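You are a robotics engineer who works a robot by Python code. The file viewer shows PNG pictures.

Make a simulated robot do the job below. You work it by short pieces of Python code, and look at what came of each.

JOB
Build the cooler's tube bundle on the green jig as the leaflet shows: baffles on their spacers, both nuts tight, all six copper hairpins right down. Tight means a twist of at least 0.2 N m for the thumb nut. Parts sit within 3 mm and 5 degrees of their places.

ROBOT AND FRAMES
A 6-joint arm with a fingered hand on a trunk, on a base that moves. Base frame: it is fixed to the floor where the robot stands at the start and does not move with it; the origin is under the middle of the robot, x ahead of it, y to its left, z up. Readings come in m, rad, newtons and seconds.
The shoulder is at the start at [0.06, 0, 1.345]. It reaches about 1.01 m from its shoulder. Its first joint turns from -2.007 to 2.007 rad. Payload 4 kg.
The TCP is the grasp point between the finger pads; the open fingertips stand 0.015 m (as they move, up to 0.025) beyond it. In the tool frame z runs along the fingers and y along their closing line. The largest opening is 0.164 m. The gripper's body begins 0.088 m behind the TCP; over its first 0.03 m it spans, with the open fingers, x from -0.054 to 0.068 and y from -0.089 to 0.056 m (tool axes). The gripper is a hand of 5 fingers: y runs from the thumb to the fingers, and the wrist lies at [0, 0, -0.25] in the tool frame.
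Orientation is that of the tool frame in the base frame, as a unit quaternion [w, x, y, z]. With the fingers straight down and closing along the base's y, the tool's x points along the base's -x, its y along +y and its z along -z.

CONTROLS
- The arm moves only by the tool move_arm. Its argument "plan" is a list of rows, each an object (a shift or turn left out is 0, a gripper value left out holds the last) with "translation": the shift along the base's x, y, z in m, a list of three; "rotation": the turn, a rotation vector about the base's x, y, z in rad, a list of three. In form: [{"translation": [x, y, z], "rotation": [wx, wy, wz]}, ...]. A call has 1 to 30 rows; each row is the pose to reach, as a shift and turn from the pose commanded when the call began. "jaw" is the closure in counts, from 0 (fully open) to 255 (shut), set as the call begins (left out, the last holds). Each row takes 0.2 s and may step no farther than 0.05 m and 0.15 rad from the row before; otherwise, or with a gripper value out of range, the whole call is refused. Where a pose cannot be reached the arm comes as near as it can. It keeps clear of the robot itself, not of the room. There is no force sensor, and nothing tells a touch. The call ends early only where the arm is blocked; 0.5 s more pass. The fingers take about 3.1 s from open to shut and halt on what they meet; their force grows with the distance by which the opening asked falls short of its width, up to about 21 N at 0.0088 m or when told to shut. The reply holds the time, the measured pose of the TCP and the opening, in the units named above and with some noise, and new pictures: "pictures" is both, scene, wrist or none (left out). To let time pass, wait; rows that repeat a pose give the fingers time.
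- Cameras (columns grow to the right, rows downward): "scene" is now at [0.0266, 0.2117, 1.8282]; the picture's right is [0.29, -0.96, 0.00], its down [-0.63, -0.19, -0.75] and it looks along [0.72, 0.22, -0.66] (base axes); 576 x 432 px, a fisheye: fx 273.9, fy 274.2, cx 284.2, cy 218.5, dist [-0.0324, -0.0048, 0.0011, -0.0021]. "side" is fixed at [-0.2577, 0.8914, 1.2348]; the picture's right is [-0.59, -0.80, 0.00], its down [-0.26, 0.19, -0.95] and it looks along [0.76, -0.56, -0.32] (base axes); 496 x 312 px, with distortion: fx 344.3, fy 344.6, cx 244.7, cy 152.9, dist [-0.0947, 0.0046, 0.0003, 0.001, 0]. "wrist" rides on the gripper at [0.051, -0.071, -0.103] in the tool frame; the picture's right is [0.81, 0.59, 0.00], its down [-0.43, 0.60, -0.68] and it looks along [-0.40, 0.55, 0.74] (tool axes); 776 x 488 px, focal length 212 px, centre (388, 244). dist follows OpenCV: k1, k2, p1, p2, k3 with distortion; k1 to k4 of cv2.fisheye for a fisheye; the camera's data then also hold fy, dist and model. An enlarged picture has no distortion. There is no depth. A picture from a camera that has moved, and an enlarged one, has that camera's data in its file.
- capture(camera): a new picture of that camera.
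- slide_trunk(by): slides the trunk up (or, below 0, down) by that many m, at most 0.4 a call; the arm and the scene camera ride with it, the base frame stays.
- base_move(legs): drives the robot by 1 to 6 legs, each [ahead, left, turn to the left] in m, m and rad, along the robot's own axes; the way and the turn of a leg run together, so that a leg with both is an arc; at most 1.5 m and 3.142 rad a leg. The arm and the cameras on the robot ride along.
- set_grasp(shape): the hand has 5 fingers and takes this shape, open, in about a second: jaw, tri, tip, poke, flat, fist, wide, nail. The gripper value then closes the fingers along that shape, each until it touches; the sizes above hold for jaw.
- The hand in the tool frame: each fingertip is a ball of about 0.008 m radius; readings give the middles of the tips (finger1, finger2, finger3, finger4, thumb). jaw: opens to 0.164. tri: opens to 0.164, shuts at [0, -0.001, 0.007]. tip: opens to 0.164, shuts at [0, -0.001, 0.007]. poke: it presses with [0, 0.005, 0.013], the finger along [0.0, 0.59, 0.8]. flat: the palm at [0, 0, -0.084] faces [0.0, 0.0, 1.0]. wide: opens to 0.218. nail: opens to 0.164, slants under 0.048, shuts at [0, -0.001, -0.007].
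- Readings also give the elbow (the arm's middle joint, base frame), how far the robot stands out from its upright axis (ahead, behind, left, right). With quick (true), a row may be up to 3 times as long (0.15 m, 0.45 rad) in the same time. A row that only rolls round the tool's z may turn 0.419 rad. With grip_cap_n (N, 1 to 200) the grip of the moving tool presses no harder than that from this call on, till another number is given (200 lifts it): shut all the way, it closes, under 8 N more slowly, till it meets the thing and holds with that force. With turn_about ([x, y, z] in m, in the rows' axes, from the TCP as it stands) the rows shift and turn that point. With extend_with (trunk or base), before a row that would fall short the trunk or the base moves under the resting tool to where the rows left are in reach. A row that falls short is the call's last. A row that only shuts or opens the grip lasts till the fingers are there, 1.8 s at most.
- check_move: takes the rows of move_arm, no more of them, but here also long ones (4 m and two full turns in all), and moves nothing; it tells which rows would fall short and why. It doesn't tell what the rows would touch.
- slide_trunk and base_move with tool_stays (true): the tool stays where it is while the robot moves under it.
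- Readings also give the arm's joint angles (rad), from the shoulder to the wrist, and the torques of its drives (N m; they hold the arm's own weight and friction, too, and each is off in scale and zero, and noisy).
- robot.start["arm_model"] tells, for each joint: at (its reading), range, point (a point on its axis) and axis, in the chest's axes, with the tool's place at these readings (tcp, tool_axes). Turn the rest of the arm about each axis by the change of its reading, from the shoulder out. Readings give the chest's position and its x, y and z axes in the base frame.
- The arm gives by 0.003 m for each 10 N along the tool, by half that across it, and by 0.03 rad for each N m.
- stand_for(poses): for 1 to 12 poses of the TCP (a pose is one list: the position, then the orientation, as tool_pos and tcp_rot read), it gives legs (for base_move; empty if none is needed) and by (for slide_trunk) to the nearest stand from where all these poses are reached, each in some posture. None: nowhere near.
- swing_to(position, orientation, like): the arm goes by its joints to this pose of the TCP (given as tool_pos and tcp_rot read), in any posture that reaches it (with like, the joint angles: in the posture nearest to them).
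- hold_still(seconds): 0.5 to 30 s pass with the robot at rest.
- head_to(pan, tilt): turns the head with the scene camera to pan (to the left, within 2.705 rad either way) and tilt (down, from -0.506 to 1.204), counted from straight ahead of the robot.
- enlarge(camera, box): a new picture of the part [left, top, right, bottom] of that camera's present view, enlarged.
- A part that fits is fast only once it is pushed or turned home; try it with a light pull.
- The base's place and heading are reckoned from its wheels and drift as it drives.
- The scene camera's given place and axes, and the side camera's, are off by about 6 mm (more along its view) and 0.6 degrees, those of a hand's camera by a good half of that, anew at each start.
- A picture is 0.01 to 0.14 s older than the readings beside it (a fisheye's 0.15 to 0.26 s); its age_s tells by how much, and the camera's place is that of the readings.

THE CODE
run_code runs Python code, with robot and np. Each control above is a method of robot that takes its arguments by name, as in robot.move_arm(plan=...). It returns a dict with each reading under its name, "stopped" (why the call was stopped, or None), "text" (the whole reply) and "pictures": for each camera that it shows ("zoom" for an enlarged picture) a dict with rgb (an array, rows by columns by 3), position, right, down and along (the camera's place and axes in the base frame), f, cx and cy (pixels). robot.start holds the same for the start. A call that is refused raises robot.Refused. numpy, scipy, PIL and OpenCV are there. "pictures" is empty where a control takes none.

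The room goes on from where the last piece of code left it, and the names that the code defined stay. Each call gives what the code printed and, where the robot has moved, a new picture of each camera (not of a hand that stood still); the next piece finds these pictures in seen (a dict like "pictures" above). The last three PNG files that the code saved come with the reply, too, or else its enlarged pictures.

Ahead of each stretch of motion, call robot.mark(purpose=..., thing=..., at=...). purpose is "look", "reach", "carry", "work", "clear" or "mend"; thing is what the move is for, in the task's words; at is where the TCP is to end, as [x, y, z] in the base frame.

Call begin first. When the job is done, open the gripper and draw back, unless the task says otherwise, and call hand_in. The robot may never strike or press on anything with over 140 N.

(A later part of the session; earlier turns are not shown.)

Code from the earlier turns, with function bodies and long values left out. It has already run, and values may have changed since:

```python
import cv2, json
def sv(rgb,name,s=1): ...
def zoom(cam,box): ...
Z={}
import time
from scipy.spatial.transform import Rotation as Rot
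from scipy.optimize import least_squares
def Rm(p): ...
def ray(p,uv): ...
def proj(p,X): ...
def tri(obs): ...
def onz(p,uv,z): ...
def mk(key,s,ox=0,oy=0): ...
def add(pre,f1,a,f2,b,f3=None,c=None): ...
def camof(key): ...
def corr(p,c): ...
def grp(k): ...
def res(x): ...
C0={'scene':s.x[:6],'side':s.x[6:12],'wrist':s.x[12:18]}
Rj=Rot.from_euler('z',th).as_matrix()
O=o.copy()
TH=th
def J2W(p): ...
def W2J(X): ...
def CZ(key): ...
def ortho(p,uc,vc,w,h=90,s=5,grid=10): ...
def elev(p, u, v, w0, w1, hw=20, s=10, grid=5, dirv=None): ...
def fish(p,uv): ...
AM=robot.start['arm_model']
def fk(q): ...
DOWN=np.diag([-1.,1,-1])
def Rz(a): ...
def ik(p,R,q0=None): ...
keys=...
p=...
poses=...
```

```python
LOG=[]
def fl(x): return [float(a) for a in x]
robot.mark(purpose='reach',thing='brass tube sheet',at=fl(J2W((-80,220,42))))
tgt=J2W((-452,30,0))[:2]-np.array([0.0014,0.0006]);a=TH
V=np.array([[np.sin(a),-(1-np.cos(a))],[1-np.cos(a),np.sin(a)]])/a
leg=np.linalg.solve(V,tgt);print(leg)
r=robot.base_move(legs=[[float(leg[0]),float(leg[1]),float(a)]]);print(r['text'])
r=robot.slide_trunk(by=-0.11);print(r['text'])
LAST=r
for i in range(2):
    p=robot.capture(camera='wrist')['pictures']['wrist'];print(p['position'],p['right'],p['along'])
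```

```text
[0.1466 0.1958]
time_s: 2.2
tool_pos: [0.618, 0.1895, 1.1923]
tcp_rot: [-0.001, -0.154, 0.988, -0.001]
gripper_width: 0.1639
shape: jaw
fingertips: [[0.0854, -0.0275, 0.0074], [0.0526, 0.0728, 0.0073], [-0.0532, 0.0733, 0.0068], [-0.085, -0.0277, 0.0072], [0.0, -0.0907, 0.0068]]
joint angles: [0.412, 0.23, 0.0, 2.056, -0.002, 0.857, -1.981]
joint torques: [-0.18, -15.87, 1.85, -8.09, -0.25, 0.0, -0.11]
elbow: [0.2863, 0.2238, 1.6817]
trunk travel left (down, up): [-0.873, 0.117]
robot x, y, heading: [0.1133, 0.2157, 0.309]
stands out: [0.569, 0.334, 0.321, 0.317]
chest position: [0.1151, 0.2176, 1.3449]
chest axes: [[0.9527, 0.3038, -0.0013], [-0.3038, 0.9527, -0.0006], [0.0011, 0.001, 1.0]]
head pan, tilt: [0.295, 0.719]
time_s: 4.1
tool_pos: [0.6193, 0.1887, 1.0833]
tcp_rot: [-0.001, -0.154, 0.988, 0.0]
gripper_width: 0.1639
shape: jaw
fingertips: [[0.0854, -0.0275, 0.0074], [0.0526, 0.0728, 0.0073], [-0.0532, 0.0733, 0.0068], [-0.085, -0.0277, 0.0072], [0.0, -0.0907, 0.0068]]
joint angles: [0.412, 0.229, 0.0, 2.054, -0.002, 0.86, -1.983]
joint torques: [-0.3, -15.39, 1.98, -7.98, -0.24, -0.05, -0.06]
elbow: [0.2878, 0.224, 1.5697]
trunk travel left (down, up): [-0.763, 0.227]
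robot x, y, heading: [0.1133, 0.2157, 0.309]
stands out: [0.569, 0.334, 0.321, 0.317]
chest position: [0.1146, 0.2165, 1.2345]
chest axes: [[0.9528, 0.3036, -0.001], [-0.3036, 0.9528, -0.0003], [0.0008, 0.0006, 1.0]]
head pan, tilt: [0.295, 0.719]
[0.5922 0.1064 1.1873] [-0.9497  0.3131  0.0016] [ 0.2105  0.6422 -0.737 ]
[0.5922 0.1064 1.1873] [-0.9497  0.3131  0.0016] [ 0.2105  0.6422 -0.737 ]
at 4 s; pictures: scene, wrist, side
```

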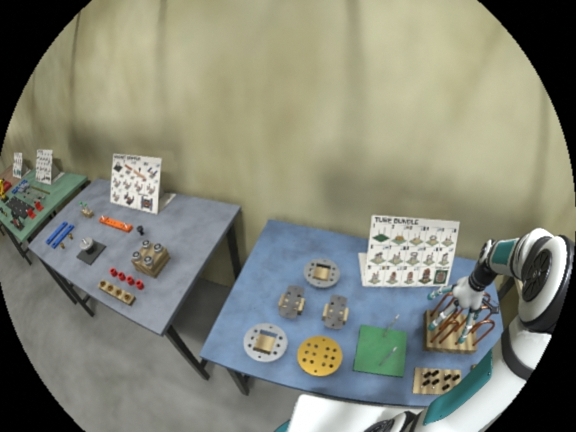

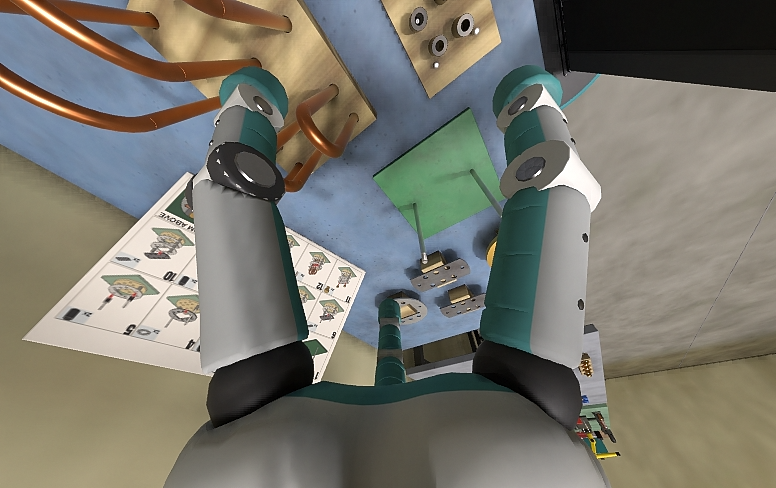

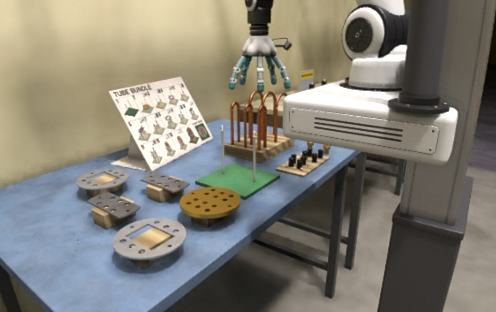

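```python
src='''
import numpy as np, cv2
from scipy import ndimage as ndi
from scipy.spatial.transform import Rotation as Rot
from scipy.optimize import least_squares
from PIL import Image
def rv(v): return Rot.from_rotvec(v).as_matrix()
def Rz(a): return rv([0,0,a])
def cproj(c,X):
    q=(np.asarray(X,float)-c['t'])@c['R'].T
    return np.stack([q[...,0]/q[...,2]*c['f']+c['cx'],q[...,1]/q[...,2]*c['f']+c['cy']],-1)
def ccorr(c,d):
    q=dict(c);q['t']=c['t']+np.asarray(d[:3])@c['R'];q['R']=rv(np.asarray(d[3:6])*1e-3).T@c['R'];return q
def cray(c,uv):
    d=np.array([(uv[0]-c['cx'])/c['f'],(uv[1]-c['cy'])/c['f'],1.0])@c['R'];return c['t'],d/np.linalg.norm(d)
def conz(c,uv,w):
    o,d=cray(c,uv);return o+d*(w-o[2])/d[2]
def ctri(obs):
    A=np.zeros((3,3));b=np.zeros(3);rs=[cray(c,uv) for c,uv in obs]
    for o,d in rs:
        M=np.eye(3)-np.outer(d,d);A+=M;b+=M@o
    X=np.linalg.solve(A,b);return X,np.array([np.linalg.norm(np.cross(X-o,d)) for o,d in rs])
def circ(c,r,n=24,a0=0,a1=2*np.pi):
    a=a0+(np.arange(n)+.5)/n*(a1-a0)
    return np.c_[c[0]+r*np.cos(a),c[1]+r*np.sin(a),np.full(n,float(c[2]))],np.c_[-np.sin(a),np.cos(a),np.zeros(n)]
def seg(a,b,n=20,m=0.04):
    a=np.array(a,float);b=np.array(b,float);s=np.linspace(m,1-m,n)[:,None];d=(b-a)/np.linalg.norm(b-a)
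    return a+s*(b-a),np.tile(d,(n,1))
def cat(L): return np.vstack([l[0] for l in L]),np.vstack([l[1] for l in L])
def tube(PT,r,cam):
    P,T=PT;v=cam-P;v=v-(v*T).sum(1)[:,None]*T;D=np.linalg.norm(v,axis=1)[:,None];v=v/D;n=np.cross(T,v)
    k=r/D;e=np.sqrt(1-k*k)
    return np.vstack([P+r*(n*e+v*k),P+r*(-n*e+v*k)]),np.vstack([T,T])
def front(c,r,cam,n=12,half=1.2):
    a=np.arctan2(cam[1]-c[1],cam[0]-c[0]);return circ(c,r,n,a-half,a+half)
def rect(u0,u1,v0,v1,w,n=20):
    C=[(u0,v0,w),(u1,v0,w),(u1,v1,w),(u0,v1,w)];return cat([seg(C[i],C[(i+1)%4],n) for i in range(4)])
def placed(fn,R,t,cam):
    P,T=fn((cam-t)@R);return P@R.T+t,T@R.T
def grads(c,sig=1.0):
    if 'g' not in c or c['g'].get('sig')!=sig:
        im=np.asarray(c['rgb'],np.float32)
        im=cv2.GaussianBlur(im,(0,0),sig)
        if 'g' not in c: c['g']={}
        c['g'].update(sig=sig,gx=cv2.Sobel(im,cv2.CV_32F,1,0,ksize=3)/8,gy=cv2.Sobel(im,cv2.CV_32F,0,1,ksize=3)/8)
    return c['g']['gx'],c['g']['gy']
def search(c,P,T,k,thr=2.0):
    gx,gy=grads(c,c.get('sig',1.0));H,Wd=gx.shape[:2]
    p=cproj(c,P);t=cproj(c,P+0.05*T)-p;t/=np.linalg.norm(t,axis=1)[:,None]+1e-12;n=np.c_[-t[:,1],t[:,0]]
    s=np.arange(-k,k+.01,0.5);S=(p[:,None]+s[None,:,None]*n[:,None]).astype(np.float32)
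    a=0;b=0
    for o in (-1.,0.,1.):
        S2=np.clip(np.nan_to_num(S+(o*t[:,None]).astype(np.float32)),-1e4,1e4)
        a=a+cv2.remap(gx,S2[...,0],S2[...,1],cv2.INTER_CUBIC)/3;b=b+cv2.remap(gy,S2[...,0],S2[...,1],cv2.INTER_CUBIC)/3
    gn=np.linalg.norm(a*n[:,None,0:1]+b*n[:,None,1:2],axis=2);gt=np.linalg.norm(a*t[:,None,0:1]+b*t[:,None,1:2],axis=2)
    mx=np.zeros_like(gn,bool);mx[:,1:-1]=(gn[:,1:-1]>=gn[:,:-2])&(gn[:,1:-1]>gn[:,2:])
    sc=np.sqrt(gn)*mx*(gn>thr)*(gt<0.45*gn)*np.exp(-0.5*(s/(0.6*k))**2)
    i=np.clip(sc.argmax(1),1,len(s)-2);j=np.arange(len(p))
    y0,y1,y2=gn[j,i-1],gn[j,i],gn[j,i+1];d=s[i]+0.5*np.clip(0.5*(y0-y2)/np.minimum(y0-2*y1+y2,-1e-6),-1,1)
    z=((P-c['t'])@c['R'].T)[:,2]
    ok=(sc.max(1)>0)&(p[:,0]>k+2)&(p[:,0]<Wd-k-3)&(p[:,1]>k+2)&(p[:,1]<H-k-3)&(z>5)
    if c.get('occ') is not None: ok&=~c['occ'](c,P)
    return p+d[:,None]*n,n,ok,np.minimum(y1/8,1)
def efit(x0,terms,prior=None,ks=(6,4,3,2.5),sc=0.5,verbose=True):
    """terms: list of (camfn(x)->cam, modelfn(x,campos)->(P,T))"""
    x=np.array(x0,float)
    for k in ks:
        M=[]
        for cf,mf in terms:
            c=cf(x);P,T=mf(x,c['t']);M.append(search(c,P,T,k))
        def rr(x):
            out=[]
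            for (cf,mf),(q,n,ok,w) in zip(terms,M):
                c=cf(x);P,T=mf(x,c['t']);out.append((((cproj(c,P[ok])-q[ok])*n[ok]).sum(1),w[ok]))
            return out
        f=max(sc,k/5) if k>3 else sc
        def res(x):
            r=[np.sign(e)*np.sqrt(np.log1p((e/f)**2))*w for e,w in rr(x)]
            if prior is not None: r.append(np.asarray(prior(x),float))
            return np.concatenate(r)
        s=least_squares(res,x,x_scale=1.0,max_nfev=12,diff_step=None);x=s.x
    R=rr(x);cov=np.linalg.pinv(s.jac.T@s.jac)
    if verbose: print(' fit:',[(int((np.abs(e)<1).sum()),len(e),round(float(np.median(np.abs(e))),2) if len(e) else None) for e,w in R])
    return x,np.sqrt(np.diag(cov))
def overlay(c,PT,s=1.5,k=None,col=(255,0,255)):
    im=cv2.resize(np.ascontiguousarray(c['rgb']),None,fx=s,fy=s,interpolation=cv2.INTER_CUBIC)
    P,T=PT;p=cproj(c,P)
    good=np.ones(len(p),bool)
    if k:
        q,n,ok,w=search(c,P,T,k);good=ok&(np.abs(((p-q)*n).sum(1))<1)
    for a,g in zip(p,good):
        if np.all(np.abs(a)<5000): cv2.circle(im,(int(((a[0]+.5)*s-.5)*16),int(((a[1]+.5)*s-.5)*16)),18,((0,255,0) if k else col) if g else (255,0,0),-1,cv2.LINE_AA,4)
    return im
def tile(ims,cols=2,name=None,maxw=1900):
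    h=max(i.shape[0] for i in ims);w=max(i.shape[1] for i in ims);rows=-(-len(ims)//cols)
    out=np.zeros((rows*h,cols*w,3),np.uint8)
    for k,i in enumerate(ims): out[k//cols*h:k//cols*h+i.shape[0],k%cols*w:k%cols*w+i.shape[1]]=i
    f=min(1,maxw/out.shape[1],maxw/out.shape[0])
    if f<1: out=cv2.resize(out,None,fx=f,fy=f,interpolation=cv2.INTER_AREA)
    if name: Image.fromarray(out).save(name)
    return out
'''
open('vis.py','w').write(src);exec(src)
def toJ(p):
    c={'R':Rm(p)@Rj,'t':W2J(p['position']),'f':p['f'],'cx':p['cx'],'cy':p['cy'],'rgb':p['rgb'],'g':{}}
    U,_,Vt=np.linalg.svd(c['R']);c['R']=U@Vt;return c
CC={k:np.r_[v[:3]*1e3,v[3:]*1e3] for k,v in C0.items()}
def nproj(cam,X):
    p=robot.capture(camera=cam)['pictures'][cam];c=ccorr(toJ(p),CC[cam]);q=(np.atleast_2d(X)-c['t'])@c['R'].T
    if cam=='wrist': return cproj(c,np.atleast_2d(X)),q[:,2],p
    K=np.array([[p['f'],0,p['cx']],[0,p['fy'],p['cy']],[0,0,1]])
    if cam=='scene': uv=cv2.fisheye.projectPoints(q[None].astype(float),np.zeros(3),np.zeros(3),K,np.array(p['dist']))[0][0]
    else: uv=cv2.projectPoints(q.astype(float),np.zeros(3),np.zeros(3),K,np.array(p['dist']))[0][:,0]
    return uv,q[:,2],p
def look(cam,X,mag=6):
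    """raw (uncorrected) zoomed views centred on jig-frame points"""
    uv,_,p=nproj(cam,np.array(X,float));H,Wd=p['rgb'].shape[:2];out=[]
    w=Wd/mag;h=(Wd if cam=='scene' else H)/mag
    for a in uv:
        x=np.clip(a[0]-w/2,0,Wd-w);y=np.clip(a[1]-h/2,0,H-h)
        c=toJ(robot.enlarge(camera=cam,box=[int(x),int(y),min(Wd,int(x)+int(np.ceil(w))),min(H,int(y)+int(np.ceil(h)))])['pictures']['zoom']);c['cam']=cam;out.append(c)
    return out
# part models (top face at z=0)
def m_brass(cam): return cat([circ((0,0,0),75,60)]+[circ((u,0,0),4.25,16) for u in(-60,60)]+[circ((u,v,0),6.6,16) for u in(-30,0,30) for v in(-45,-20,20,45)])
def m_ring(cam): return cat([circ((0,0,0),75,60),rect(-43,43,-31,31,0,10)]+[circ((u,0,0),4.25,16) for u in(-60,60)]+[circ((u,v,0),6.8,16) for u in(-30,0,30) for v in(-45,45)])
def m_strip(cam): return cat([circ((0,0,0),75,12,-.42,.42),circ((0,0,0),75,12,np.pi-.42,np.pi+.42),seg((-67,32.5,0),(67,32.5,0)),seg((-67,-32.5,0),(67,-32.5,0))]+[circ((u,0,0),4.25,16) for u in(-60,60)]+[circ((u,v,0),6.8,16) for u in(-30,0,30) for v in(-20,20)])
def m_rods(cam,w0=3,w1=142,r=3.8,n=30): return cat([tube(seg((u,0,w0),(u,0,w1),n),r,cam) for u in(-60,60)])
def m_jig(cam,h=94.2): return rect(-h,h,-h,h,0,24)
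PL={'brass':(m_brass,[-79.5,220.5,39.2]),'R1':(m_ring,[-79.3,410.2,33.7]),'R2':(m_ring,[281,289.8,33.7]),'S1':(m_strip,[110.9,370,33.7]),'S2':(m_strip,[110.4,200.3,33.7])}
def m_all(cam): return cat([m_jig(cam),m_rods(cam)]+[placed(f,np.eye(3),np.array(t,float),cam) for f,t in PL.values()])
V1={'scene':look('scene',[(0,0,70),(-80,310,35),(190,290,35),(-100,-280,20),(110,-290,100)]),'side':look('side',[(0,0,110),(0,0,10),(-80,220,35),(-80,410,30),(110,370,30),(110,200,30),(280,290,30)]),'wrist':look('wrist',[(0,0,60),(130,260,30),(-100,-220,20)],4)}
tile([overlay(ccorr(c,CC[c['cam']]),m_all(c['t']),1.1) for c in V1['scene'][:3]+V1['wrist'][:2]+V1['side'][:1]],3,'a.png');
```

```text
at 4 s; pictures: a.png
```

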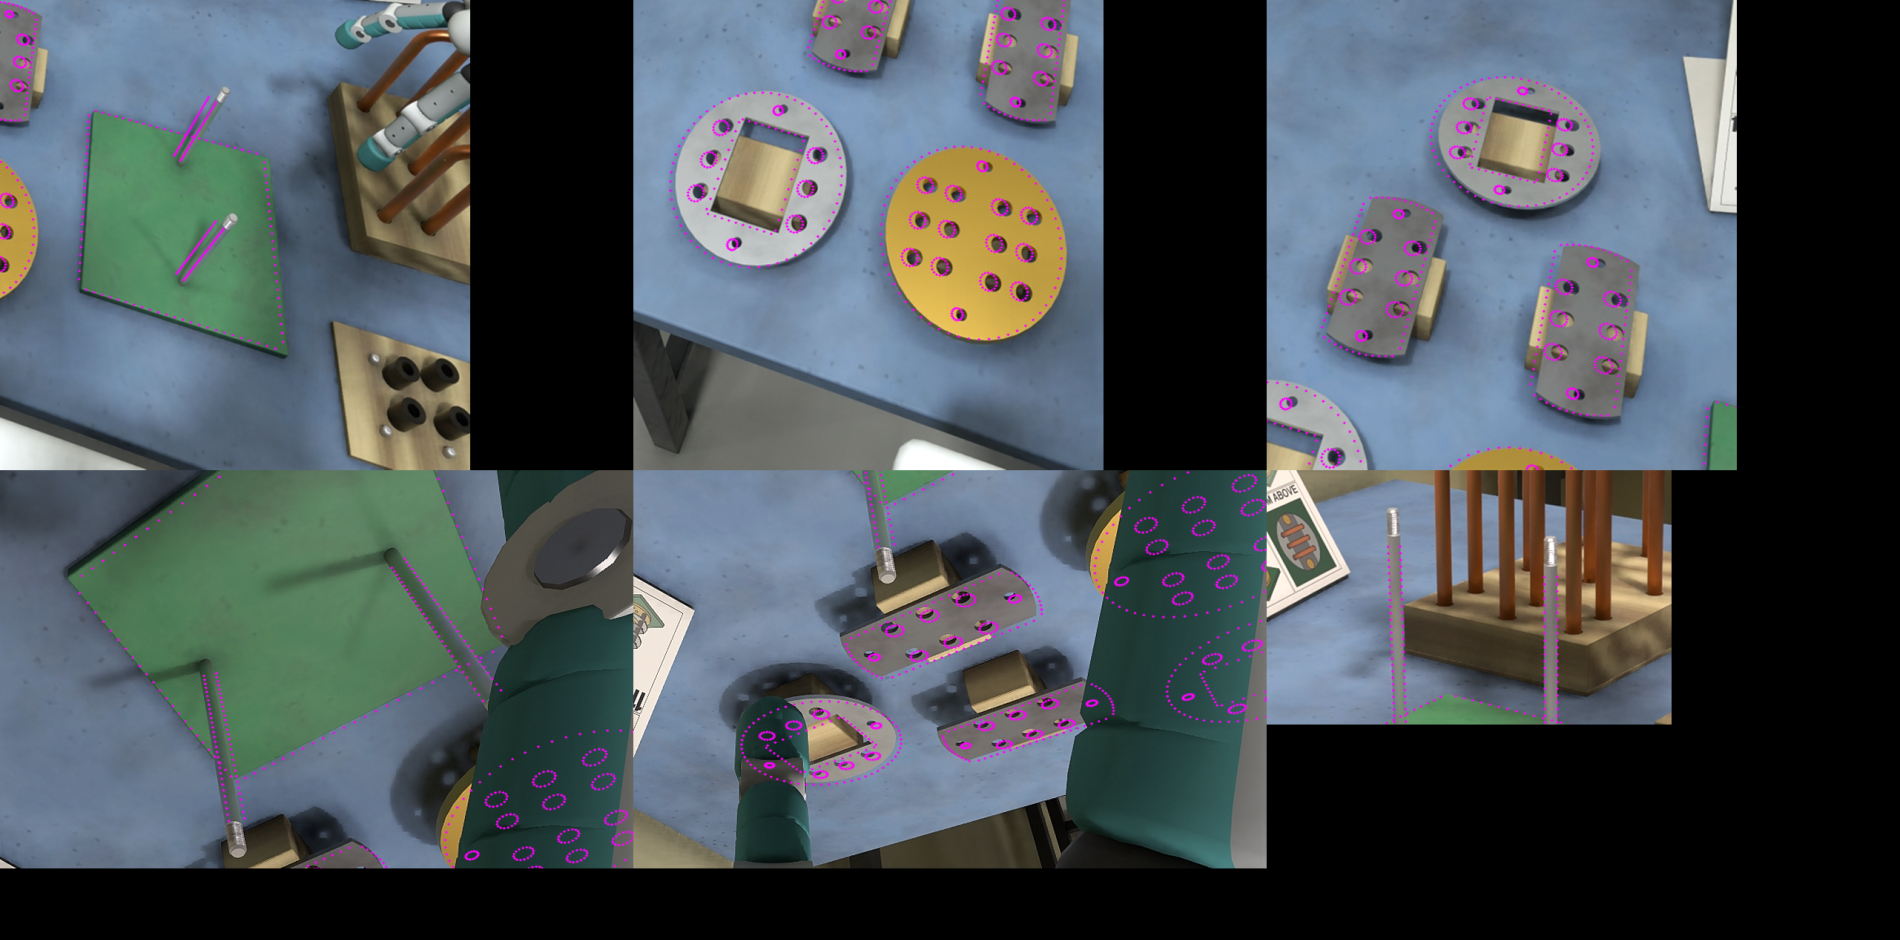

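```python
V0={'scene':[toJ(Z[k]) for k in('m','l1','l2')],'wrist':[toJ(Z['w2'])]}
groups=[('scene',V0['scene']),('wrist',V0['wrist']),('side',V1['side']),('scene',V1['scene'][:3]),('wrist',V1['wrist'][:2])]
# first register the two new groups alone
def register(views,d0,model,ks=(12,8,5,3,2.5),sig=(5,5,5,10,10,10),verbose=True):
    d0=np.array(d0,float)
    return efit(d0,[((lambda x,c=c:ccorr(c,x)),(lambda x,cam:model(cam))) for c in views],prior=lambda x:(x-d0)/np.array(sig),ks=ks,verbose=verbose)
t0=time.time()
D=[]
for cam,vs in groups:
    d,sd=register(vs,CC[cam],m_all);D.append(d);print(cam,d,sd)
print(time.time()-t0)
pn=list(PL)
def mod(x,cam):
    y=x[30:];L=[m_jig(cam,y[20]),m_rods(cam,r=y[21])]
    for i,k in enumerate(pn): L.append(placed(PL[k][0],Rz(y[4*i+3]*1e-3),y[4*i:4*i+3],cam))
    return cat(L)
x0=np.r_[np.concatenate(D),np.concatenate([PL[k][1]+[0] for k in pn]),94.2,3.8]
terms=[((lambda x,c=c,i=i:ccorr(c,x[6*i:6*i+6])),mod) for i,(cam,vs) in enumerate(groups) for c in vs]
xb,sd=efit(x0,terms,prior=lambda x:(x-x0)/20,ks=(3,2.5))
print(xb[:30].reshape(5,6),sd[:30].reshape(5,6),xb[30:50].reshape(5,4),sd[30:50].reshape(5,4),xb[50:],time.time()-t0,sep='\n')
tile([overlay(terms[i][0](xb),mod(xb,terms[i][0](xb)['t']),1.1,k=3) for i in (11,12,13,14,4,6)],3,'a.png');
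```

```text
fit: [(397, 479, 0.34), (887, 931, 0.29), (839, 889, 0.22)]
scene [-4.2841 -2.2967 -3.1852 15.4123 10.2353 -1.6081] [0.3498 0.3098 0.1422 0.2461 0.2673 0.2198]
 fit: [(534, 585, 0.22)]
wrist [-1.8628 -0.2877  0.8387  7.0866  2.6825  3.1291] [0.2585 0.3649 0.5132 0.4227 0.4222 0.5168]
 fit: [(100, 111, 0.52), (229, 267, 0.41), (357, 374, 0.27), (242, 246, 0.24), (335, 344, 0.25), (320, 330, 0.38), (322, 334, 0.24)]
side [ 2.2085 -0.2266  2.3197 -4.7878 -9.2384  9.734 ] [0.0891 0.0832 0.0704 0.0904 0.0928 0.0638]
 fit: [(310, 349, 0.39), (711, 737, 0.24), (622, 650, 0.2)]
scene [-4.8768 -0.5415 -3.1925 15.3897  4.2006 -6.7083] [0.3315 0.2756 0.0994 0.2643 0.282  0.2198]
 fit: [(161, 193, 0.34), (470, 501, 0.18)]
wrist [ 1.2688  3.1623  2.3297  6.8858  3.2853 -5.2012] [0.1004 0.1583 0.1042 0.2609 0.2159 0.2295]
8.605605602264404
 fit: [(444, 483, 0.28), (894, 935, 0.28), (855, 890, 0.23), (569, 588, 0.15), (104, 110, 0.14), (261, 265, 0.19), (373, 375, 0.19), (246, 249, 0.14), (336, 342, 0.17), (326, 331, 0.2), (318, 330, 0.22), (336, 351, 0.23), (710, 740, 0.22), (619, 651, 0.19), (164, 205, 0.23), (487, 504, 0.15)]
[[-4.6253 -3.7683 -3.6385 13.8726 10.1586 -2.9886]
 [-2.7437  0.9117 -0.9234  8.7571  2.3068 -0.112 ]
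 [ 2.5953  0.7646  1.4173 -3.9759 -9.4556  7.5835]
 [-5.9671 -2.3365 -3.2826 12.8778  4.3401 -8.1109]
 [ 0.1881  2.3738  3.1903  6.6046  5.6243 -5.9548]]
[[0.4939 0.4954 0.2371 0.3885 0.4172 0.3294]
 [0.3379 0.3368 0.4749 0.4171 0.4465 0.4734]
 [0.3381 0.2096 0.1632 0.1895 0.3254 0.1748]
 [0.4538 0.4394 0.1627 0.3904 0.4188 0.342 ]
 [0.1451 0.1805 0.1194 0.3123 0.3658 0.3231]]
[[-80.0829 220.4126  38.7518  -0.8908]
 [-79.9757 410.4964  32.8147  -0.3089]
 [280.4654 290.2389  32.7666  -0.5749]
 [110.3143 370.418   32.7702  -0.1394]
 [110.2802 200.2621  32.7077  -0.4524]]
[[0.0783 0.0634 0.0561 0.4983]
 [0.135  0.0895 0.0856 0.511 ]
 [0.1162 0.093  0.0774 0.6654]
 [0.1274 0.0708 0.076  0.5584]
 [0.0739 0.0529 0.0511 0.5372]]
[95.062   3.9387]
44.853256940841675
at 4 s; pictures: a.png
```

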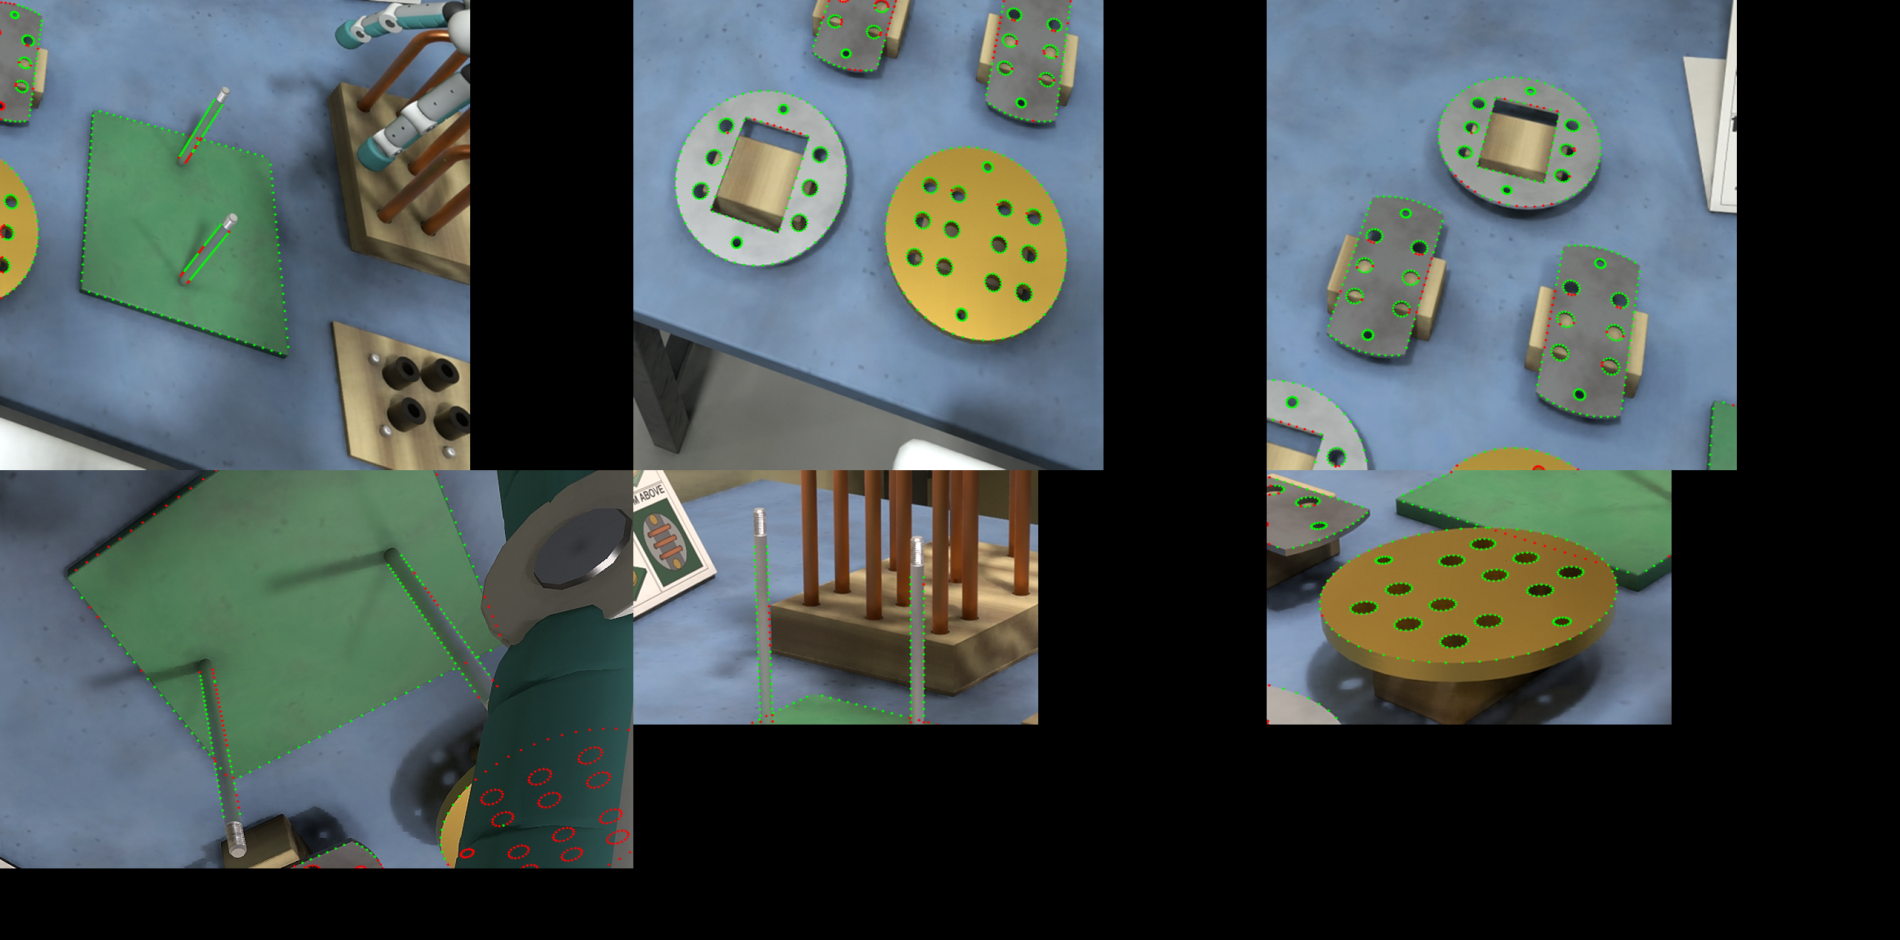

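```python
from scipy.spatial.transform import Slerp
for i,k in enumerate(pn): PL[k]=(PL[k][0],list(xb[30+4*i:33+4*i]))
def m_rods(cam,w0=3,w1=142,r=3.95,n=30): return cat([tube(seg((u,0,w0),(u,0,w1),n),r,cam) for u in(-60,60)])
def m_jig(cam,h=95.05): return rect(-h,h,-h,h,0,24)
CC['side']=xb[12:18].copy();CC['scene']=xb[18:24].copy();CC['wrist']=xb[24:30].copy()
# nominal tool->camera
p0=robot.start['pictures']['wrist']
a=np.radians(36);RTC=np.array([[np.cos(a),np.sin(a),0],[0,0,0],[0,0,0.]])
al=np.array([-0.3983,0.548,0.7357]);al/=np.linalg.norm(al);RTC[2]=al;RTC[0]=[al[1],-al[0],0];RTC[0]/=np.linalg.norm(RTC[0]);RTC[1]=np.cross(RTC[2],RTC[0])
TTC=np.array([51.2,-70.5,-103.0]);print(RTC)
HE=np.array([0,0,0,8.0,2.5,0.]);WO=np.zeros(4)   # hand-eye correction; world offset (reading frame -> jig frame)
def tool_from_cam(c,he=None):
    he=HE if he is None else he
    n=ccorr({'R':RTC,'t':TTC},he)      # true camera in the tool frame
    R=c['R'].T@n['R'];return c['t']-R@n['t'],R
def raw_tool():
    c=toJ(robot.capture(camera='wrist')['pictures']['wrist']);return tool_from_cam(c,np.zeros(6))
def true_of(t,R,wo=None):
    wo=WO if wo is None else wo
    Q=Rz(wo[3]*1e-3);return Q@t+wo[:3],Q@R
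def cam_of(t,R,he=None):
    n=ccorr({'R':RTC,'t':TTC},HE if he is None else he);return {'R':n['R']@R.T,'t':t+R@n['t']}
def cdiff(c0,c1): # correction taking c0 to c1
    return np.r_[c0['R']@(c1['t']-c0['t']),Rot.from_matrix(c0['R']@c1['R'].T).as_rotvec()*1e3]
CAL=[]
def addcal(craw,d): CAL.append((tool_from_cam(craw,np.zeros(6)),{k:ccorr(craw,d)[k] for k in 'Rt'}))
def solvecal(verbose=True):
    global HE,WO
    def res(x):
        r=[cdiff(cam_of(*true_of(t,R,x[6:]),x[:6]),c)/np.array([.4,.4,.4,1.2,1.2,1.2]) for (t,R),c in CAL]
        return np.concatenate(r+[(x[:6]-[0,0,0,8,2.5,0])/np.array([2,2,2.5,3,3,3]),x[6:]/20])
    s=least_squares(res,np.r_[HE,WO]);HE,WO=s.x[:6],s.x[6:]
    if verbose: print('HE',HE,'WO',WO);print(s.fun[:6*len(CAL)].reshape(-1,6)[-6:]*np.array([.4,.4,.4,1.2,1.2,1.2]))
addcal(V1['wrist'][0],xb[24:30]);solvecal()
def now(): return true_of(*raw_tool())
def TR(psi,tilt=(0,0)): return rv([tilt[0],tilt[1],0])@Rz(np.radians(psi))@DOWN
def show(t,R):
    E=R@DOWN.T;ps=np.arctan2(E[1,0]-E[0,1],E[0,0]+E[1,1]);return f"{np.round(t,2)} yaw {np.degrees(ps):.2f} tilt(mrad) {np.round(Rot.from_matrix(E@Rz(-ps)).as_rotvec()[:2]*1e3,1)}"
def rows_for(start,wps,v=42,w=0.13,rad=40,ease=True,vend=None):
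    """wps: list of (pos,R). Rounded polyline, sampled with ease-in and ease-out."""
    P=[np.array(start[0],float)]+[np.array(p,float) for p,_ in wps];Rs=Rot.from_matrix([start[1]]+[R for _,R in wps])
    L=np.array([np.linalg.norm(P[i+1]-P[i]) for i in range(len(wps))]);A=np.array([(Rs[i+1]*Rs[i].inv()).magnitude() for i in range(len(wps))])
    T=np.r_[0,np.cumsum(np.maximum(np.maximum(L/v,A/w),1e-3))];sl=Slerp(T,Rs)
    def pos(t):
        p=np.array([np.interp(t,T,[q[k] for q in P]) for k in range(3)])
        for i in range(1,len(wps)):
            h=min(rad/v,(T[i]-T[i-1])/2,(T[i+1]-T[i])/2)
            if abs(t-T[i])<h:
                dv=(P[i+1]-P[i])/(T[i+1]-T[i])-(P[i]-P[i-1])/(T[i]-T[i-1]);p=p+dv*(h-abs(t-T[i]))**2/(4*h)
        return p
    tot=T[-1];pre=[.4,.8] if ease else [];post=([.7,.4,.2] if vend is None else vend) if ease else []
    if tot<sum(pre)+sum(post):
        n=max(1,int(np.ceil(tot*1.6)));st=np.sin(np.pi*(np.arange(n)+.5)/n)
    else: st=np.array(pre+[1.]*int(np.ceil(tot-sum(pre)-sum(post)))+post)
    ts=np.minimum(np.cumsum(st)/st.sum()*tot,tot)
    return [(pos(t),sl(t).as_matrix()) for t in ts]
def plan_of(start,poses):
    M=Rj@Rz(-WO[3]*1e-3)
    return [{'translation':fl(M@(p-start[0])/1e3),'rotation':fl(M@Rot.from_matrix(R@start[1].T).as_rotvec())} for p,R in poses]
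def brief(r):
    print('t',r['time_s'],'stopped',r['stopped'],'open',r['gripper_width'],'q',r['joint angles'],'tau',r['joint torques'],'chest z',r['chest position'][2])
    extra=[l for l in r['text'].split('\n') if l.split(':')[0] not in r]
    if extra: print(extra)
def run(start,poses,**kw):
    global LAST
    pl=plan_of(start,poses);assert len(pl)<=30,len(pl)
    LAST=robot.move_arm(plan=pl,**kw);LOG.append(LAST);brief(LAST);print('  now',show(*now()));return LAST
def go(wps,start=None,v=42,w=0.13,rad=40,ease=True,vend=None,**kw):
    start=now() if start is None else start
    return run(start,rows_for(start,wps,v,w,rad,ease,vend),**kw)
print(show(*now()))
b=PL['brass'][1]
go([((-55,120,225),TR(0)),((b[0],b[1],160),TR(0)),((b[0],b[1],80),TR(0))],rad=60)
```

```text
[[ 0.8089  0.5879  0.    ]
 [-0.4325  0.5951 -0.6774]
 [-0.3983  0.5479  0.7356]]
HE [ 0.0141  0.0186  0.0422  6.7879  1.5128 -1.0933] WO [ 0.7367  3.4167 -0.7278  6.3398]
[[ 0.0006  0.0008  0.0011 -0.1937 -0.1587 -0.1745]]
[  20.72 -148.3   271.95] yaw 0.09 tilt(mrad) [-0.7  2.5]
t 8.2 stopped None open 0.1639 q [-0.543, 0.522, 0.0, 2.334, 0.003, 0.286, -1.03] tau [-0.11, -16.69, 1.72, -3.4, -0.19, 0.07, -0.08] chest z 1.2352
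  now [-83.42 220.01  80.4 ] yaw 0.04 tilt(mrad) [-0.2  2.3]
at 8 s; pictures: scene, wrist, side
```

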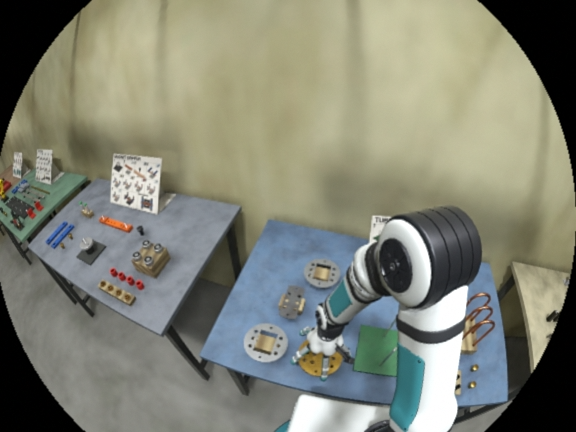

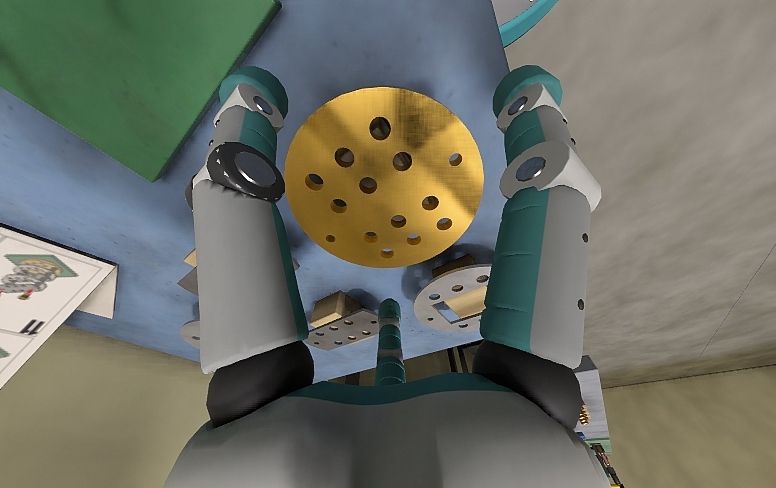

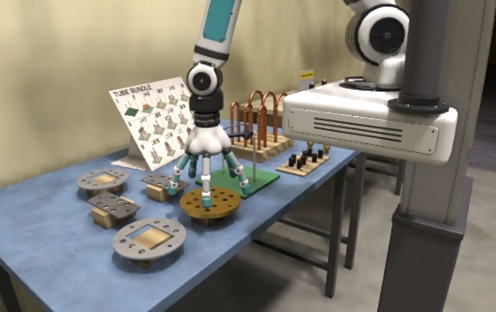

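```python
def wcorr(c):
    t,R=true_of(*tool_from_cam(c,np.zeros(6)));return cdiff(c,cam_of(t,R))
b=np.array(PL['brass'][1])
vw=look('wrist',[b+(0,-35,0),b+(0,35,0),(110,200,30),(-80,400,30)],4)+look('wrist',[(0,60,0)],3)
d,sd=register(vw,wcorr(vw[0]),m_all,ks=(20,12,8,5,3,2.5));print(wcorr(vw[0]),d,sd,sep='\n')
cw=ccorr(vw[0],d);print(show(*tool_from_cam(cw)),'| reading',show(*now()),'| tool_pos',true_of(W2J(LAST['tool_pos']),np.eye(3))[0])
def hm(x,cam): return cat([circ(b,x[0],60)]+[circ(b+(u,0,0),x[1],24) for u in(-60,60)]+[circ(b+(u,v,0),x[2],24) for u in(-30,0,30) for v in(-45,-20,20,45)])
print(efit([75,4.25,6.6],[((lambda x,c=c:ccorr(c,d)),hm) for c in vw[:2]],ks=(4,3)))
vs=look('side',[(-80,220,75)],5);vc=look('scene',[(-80,220,60)],6)
dsc,sd=register(vc,CC['scene'],m_all,ks=(8,5,3));print(dsc)
t,R=tool_from_cam(cw)
tips=np.array(LAST['fingertips'])*1e3@R.T+t
def m_tips(cam,tips,r=8):
    L=[]
    for p in tips:
        v=(cam-p)/np.linalg.norm(cam-p);a=np.cross(v,[0,0,1]);a/=np.linalg.norm(a);bb=np.cross(v,a);s=np.linspace(0,2*np.pi,20,endpoint=False)[:,None]
        L.append((p+r*(np.cos(s)*a+np.sin(s)*bb),-np.sin(s)*a+np.cos(s)*bb))
    return cat(L)
c1=ccorr(vs[0],CC['side']);c2=ccorr(vc[0],dsc)
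tile([overlay(c1,m_tips(c1['t'],tips),2.2),overlay(c2,m_tips(c2['t'],tips),1.4)],2,'a.png')
tile([overlay(ccorr(c,d),m_all(cw['t']),1.2,k=3) for c in vw[:4]],2,'b.png');
```

```text
fit: [(137, 145, 0.13), (211, 218, 0.15), (49, 56, 0.43), (185, 189, 0.15), (11, 27, 1.28)]
[ 1.6868  0.9616  1.8998  6.8004  5.7842 -5.7781]
[ 2.0115  0.8245  1.9176  6.9869  5.6143 -7.2904]
[0.031  0.0352 0.0248 0.1668 0.1503 0.1179]
[-83.72 220.1   80.28] yaw 0.09 tilt(mrad) [-1.   1.5] | reading [-83.42 220.01  80.4 ] yaw 0.04 tilt(mrad) [-0.2  2.3] | tool_pos [-83.0583 219.857   80.9335]
 fit: [(211, 214, 0.12), (249, 251, 0.1)]
(array([74.8218,  4.3249,  6.6206]), array([0.0221, 0.0217, 0.0056]))
 fit: [(388, 425, 0.26)]
[-3.2216 -1.0263 -5.0403 15.6168  1.9274 -6.7179]
at 8 s; pictures: a.png, b.png
```

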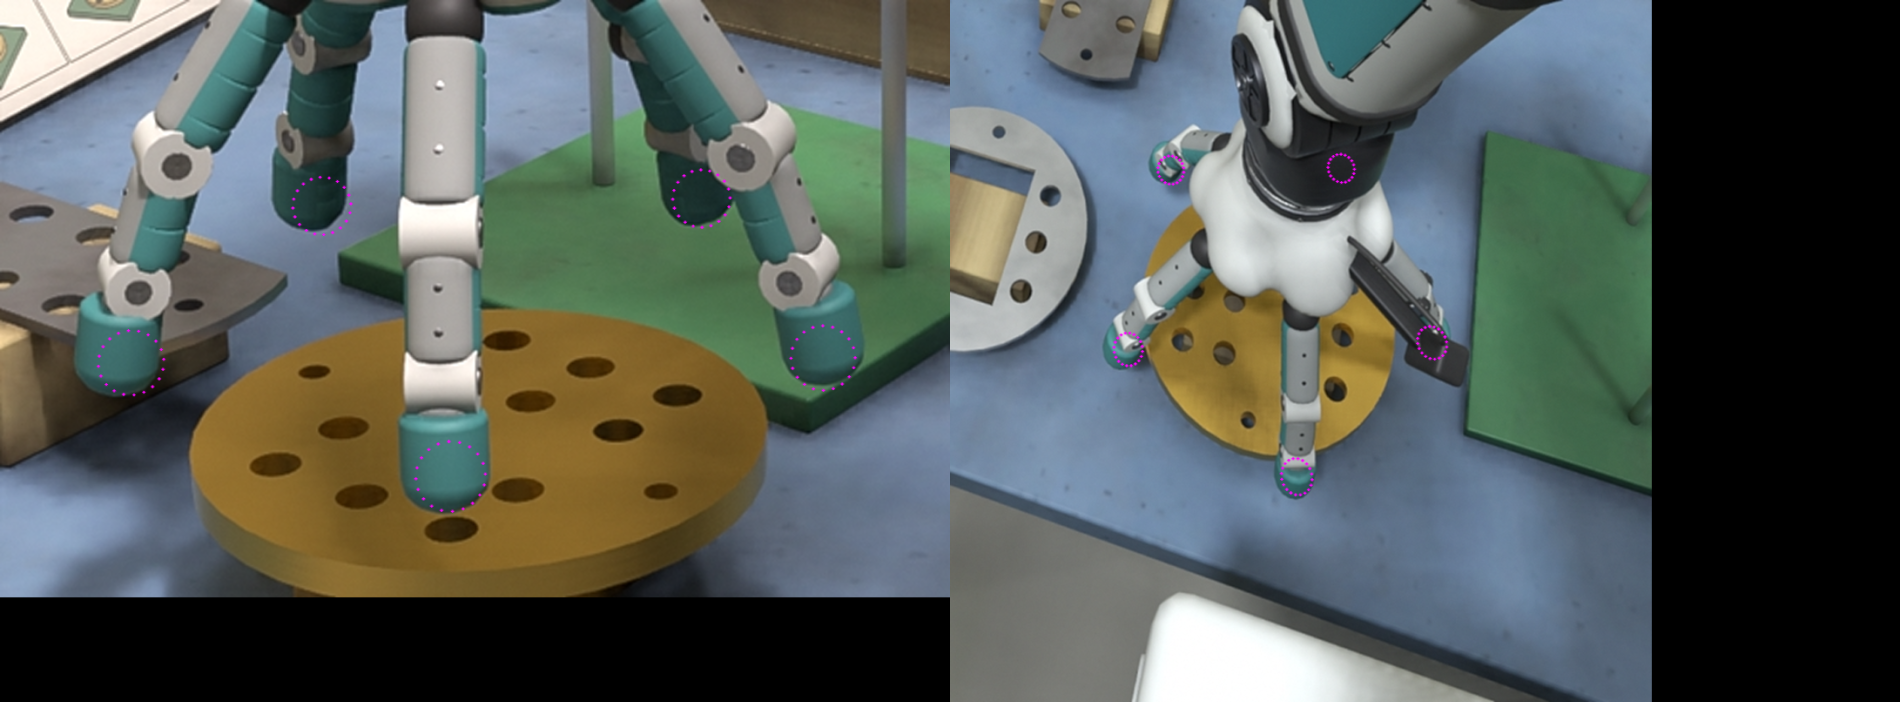

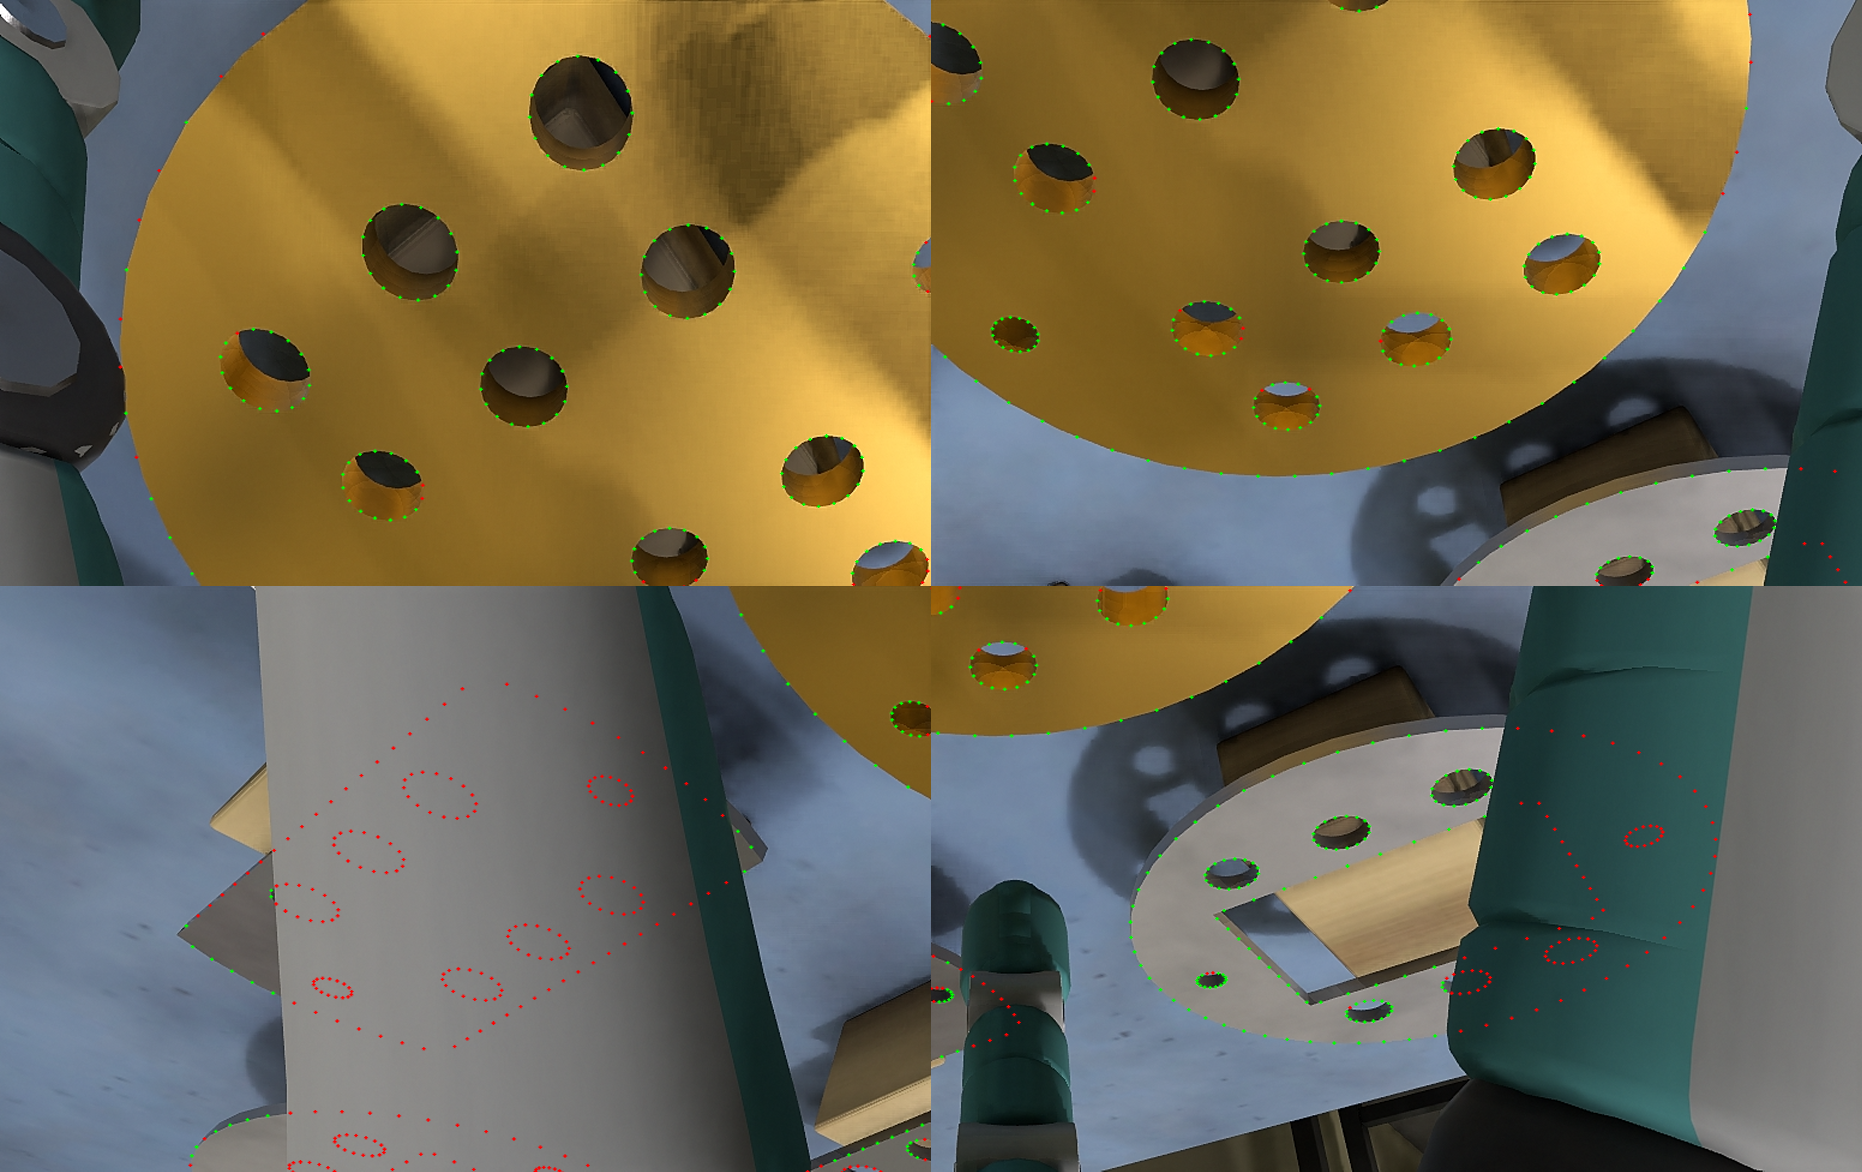

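```python
HE0=np.array([-0.8,-2.2,-0.66,7,2,-1.5]);HES=np.array([.7,.7,.7,3,3,3])
def solvecal(verbose=True):
    global HE,WO
    S=np.array([.4,.4,.4,1.2,1.2,1.2])
    def res(x):
        r=[cdiff(cam_of(*true_of(t,R,x[6:]),x[:6]),c)/S for (t,R),c in CAL]
        return np.concatenate(r+[(x[:6]-HE0)/HES,x[6:]/20])
    s=least_squares(res,np.r_[HE,WO]);HE,WO=s.x[:6],s.x[6:]
    if verbose: print('HE',HE,'WO',WO);print(np.round(s.fun[:6*len(CAL)].reshape(-1,6)[-4:]*S,2))
addcal(vw[0],d);solvecal()
st=tool_from_cam(cw);print(show(*st))
go([((b[0],b[1],62),TR(0)),((b[0],b[1],41),TR(0))],start=st,v=20,rad=5)
def grip(jaw,n=1,**kw):
    global LAST
    LAST=robot.move_arm(plan=[{'translation':[0,0,0]}]*n,jaw=jaw,**kw);LOG.append(LAST);brief(LAST)
    f=np.array(LAST['fingertips'])*1e3;print('  tips',np.round(f,1).tolist(),'r',np.round(np.hypot(f[:,0],f[:,1]),1));return LAST
grip(255)
print(show(*now()))
```

```text
HE [-0.797  -2.1954 -0.656   6.8012  1.0739 -1.5494] WO [1.1381 5.698  0.2032 6.8584]
[[-0.1   0.01 -0.06 -0.21 -0.07  0.66]
 [ 0.1  -0.01  0.06  0.18 -0.08 -0.67]]
[-83.19 222.31  81.26] yaw 0.09 tilt(mrad) [-0.6  2. ]
t 9.5 stopped None open 0.1639 q [-0.534, 0.653, 0.0, 2.288, 0.003, 0.201, -1.04] tau [0.32, -17.66, 1.7, -2.35, -0.24, -0.01, -0.09] chest z 1.2352
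  now [-79.89 220.29  40.4 ] yaw 0.14 tilt(mrad) [-2.8  1.3]
t 10.9 stopped None open 0.1473 q [-0.536, 0.654, 0.0, 2.288, -0.003, 0.202, -1.035] tau [-0.7, -17.94, 1.62, -2.85, -0.07, 0.1, 0.05] chest z 1.2352
  tips [[75.8, -24.9, 7.5], [47.2, 64.0, 6.8], [-46.5, 65.5, 6.8], [-76.1, -25.3, 7.3], [-0.6, -80.1, 8.5]] r [79.8 79.5 80.3 80.2 80.1]
[-79.88 220.38  40.19] yaw 0.24 tilt(mrad) [-4.3  1.4]
at 11 s; pictures: scene, wrist, side
```

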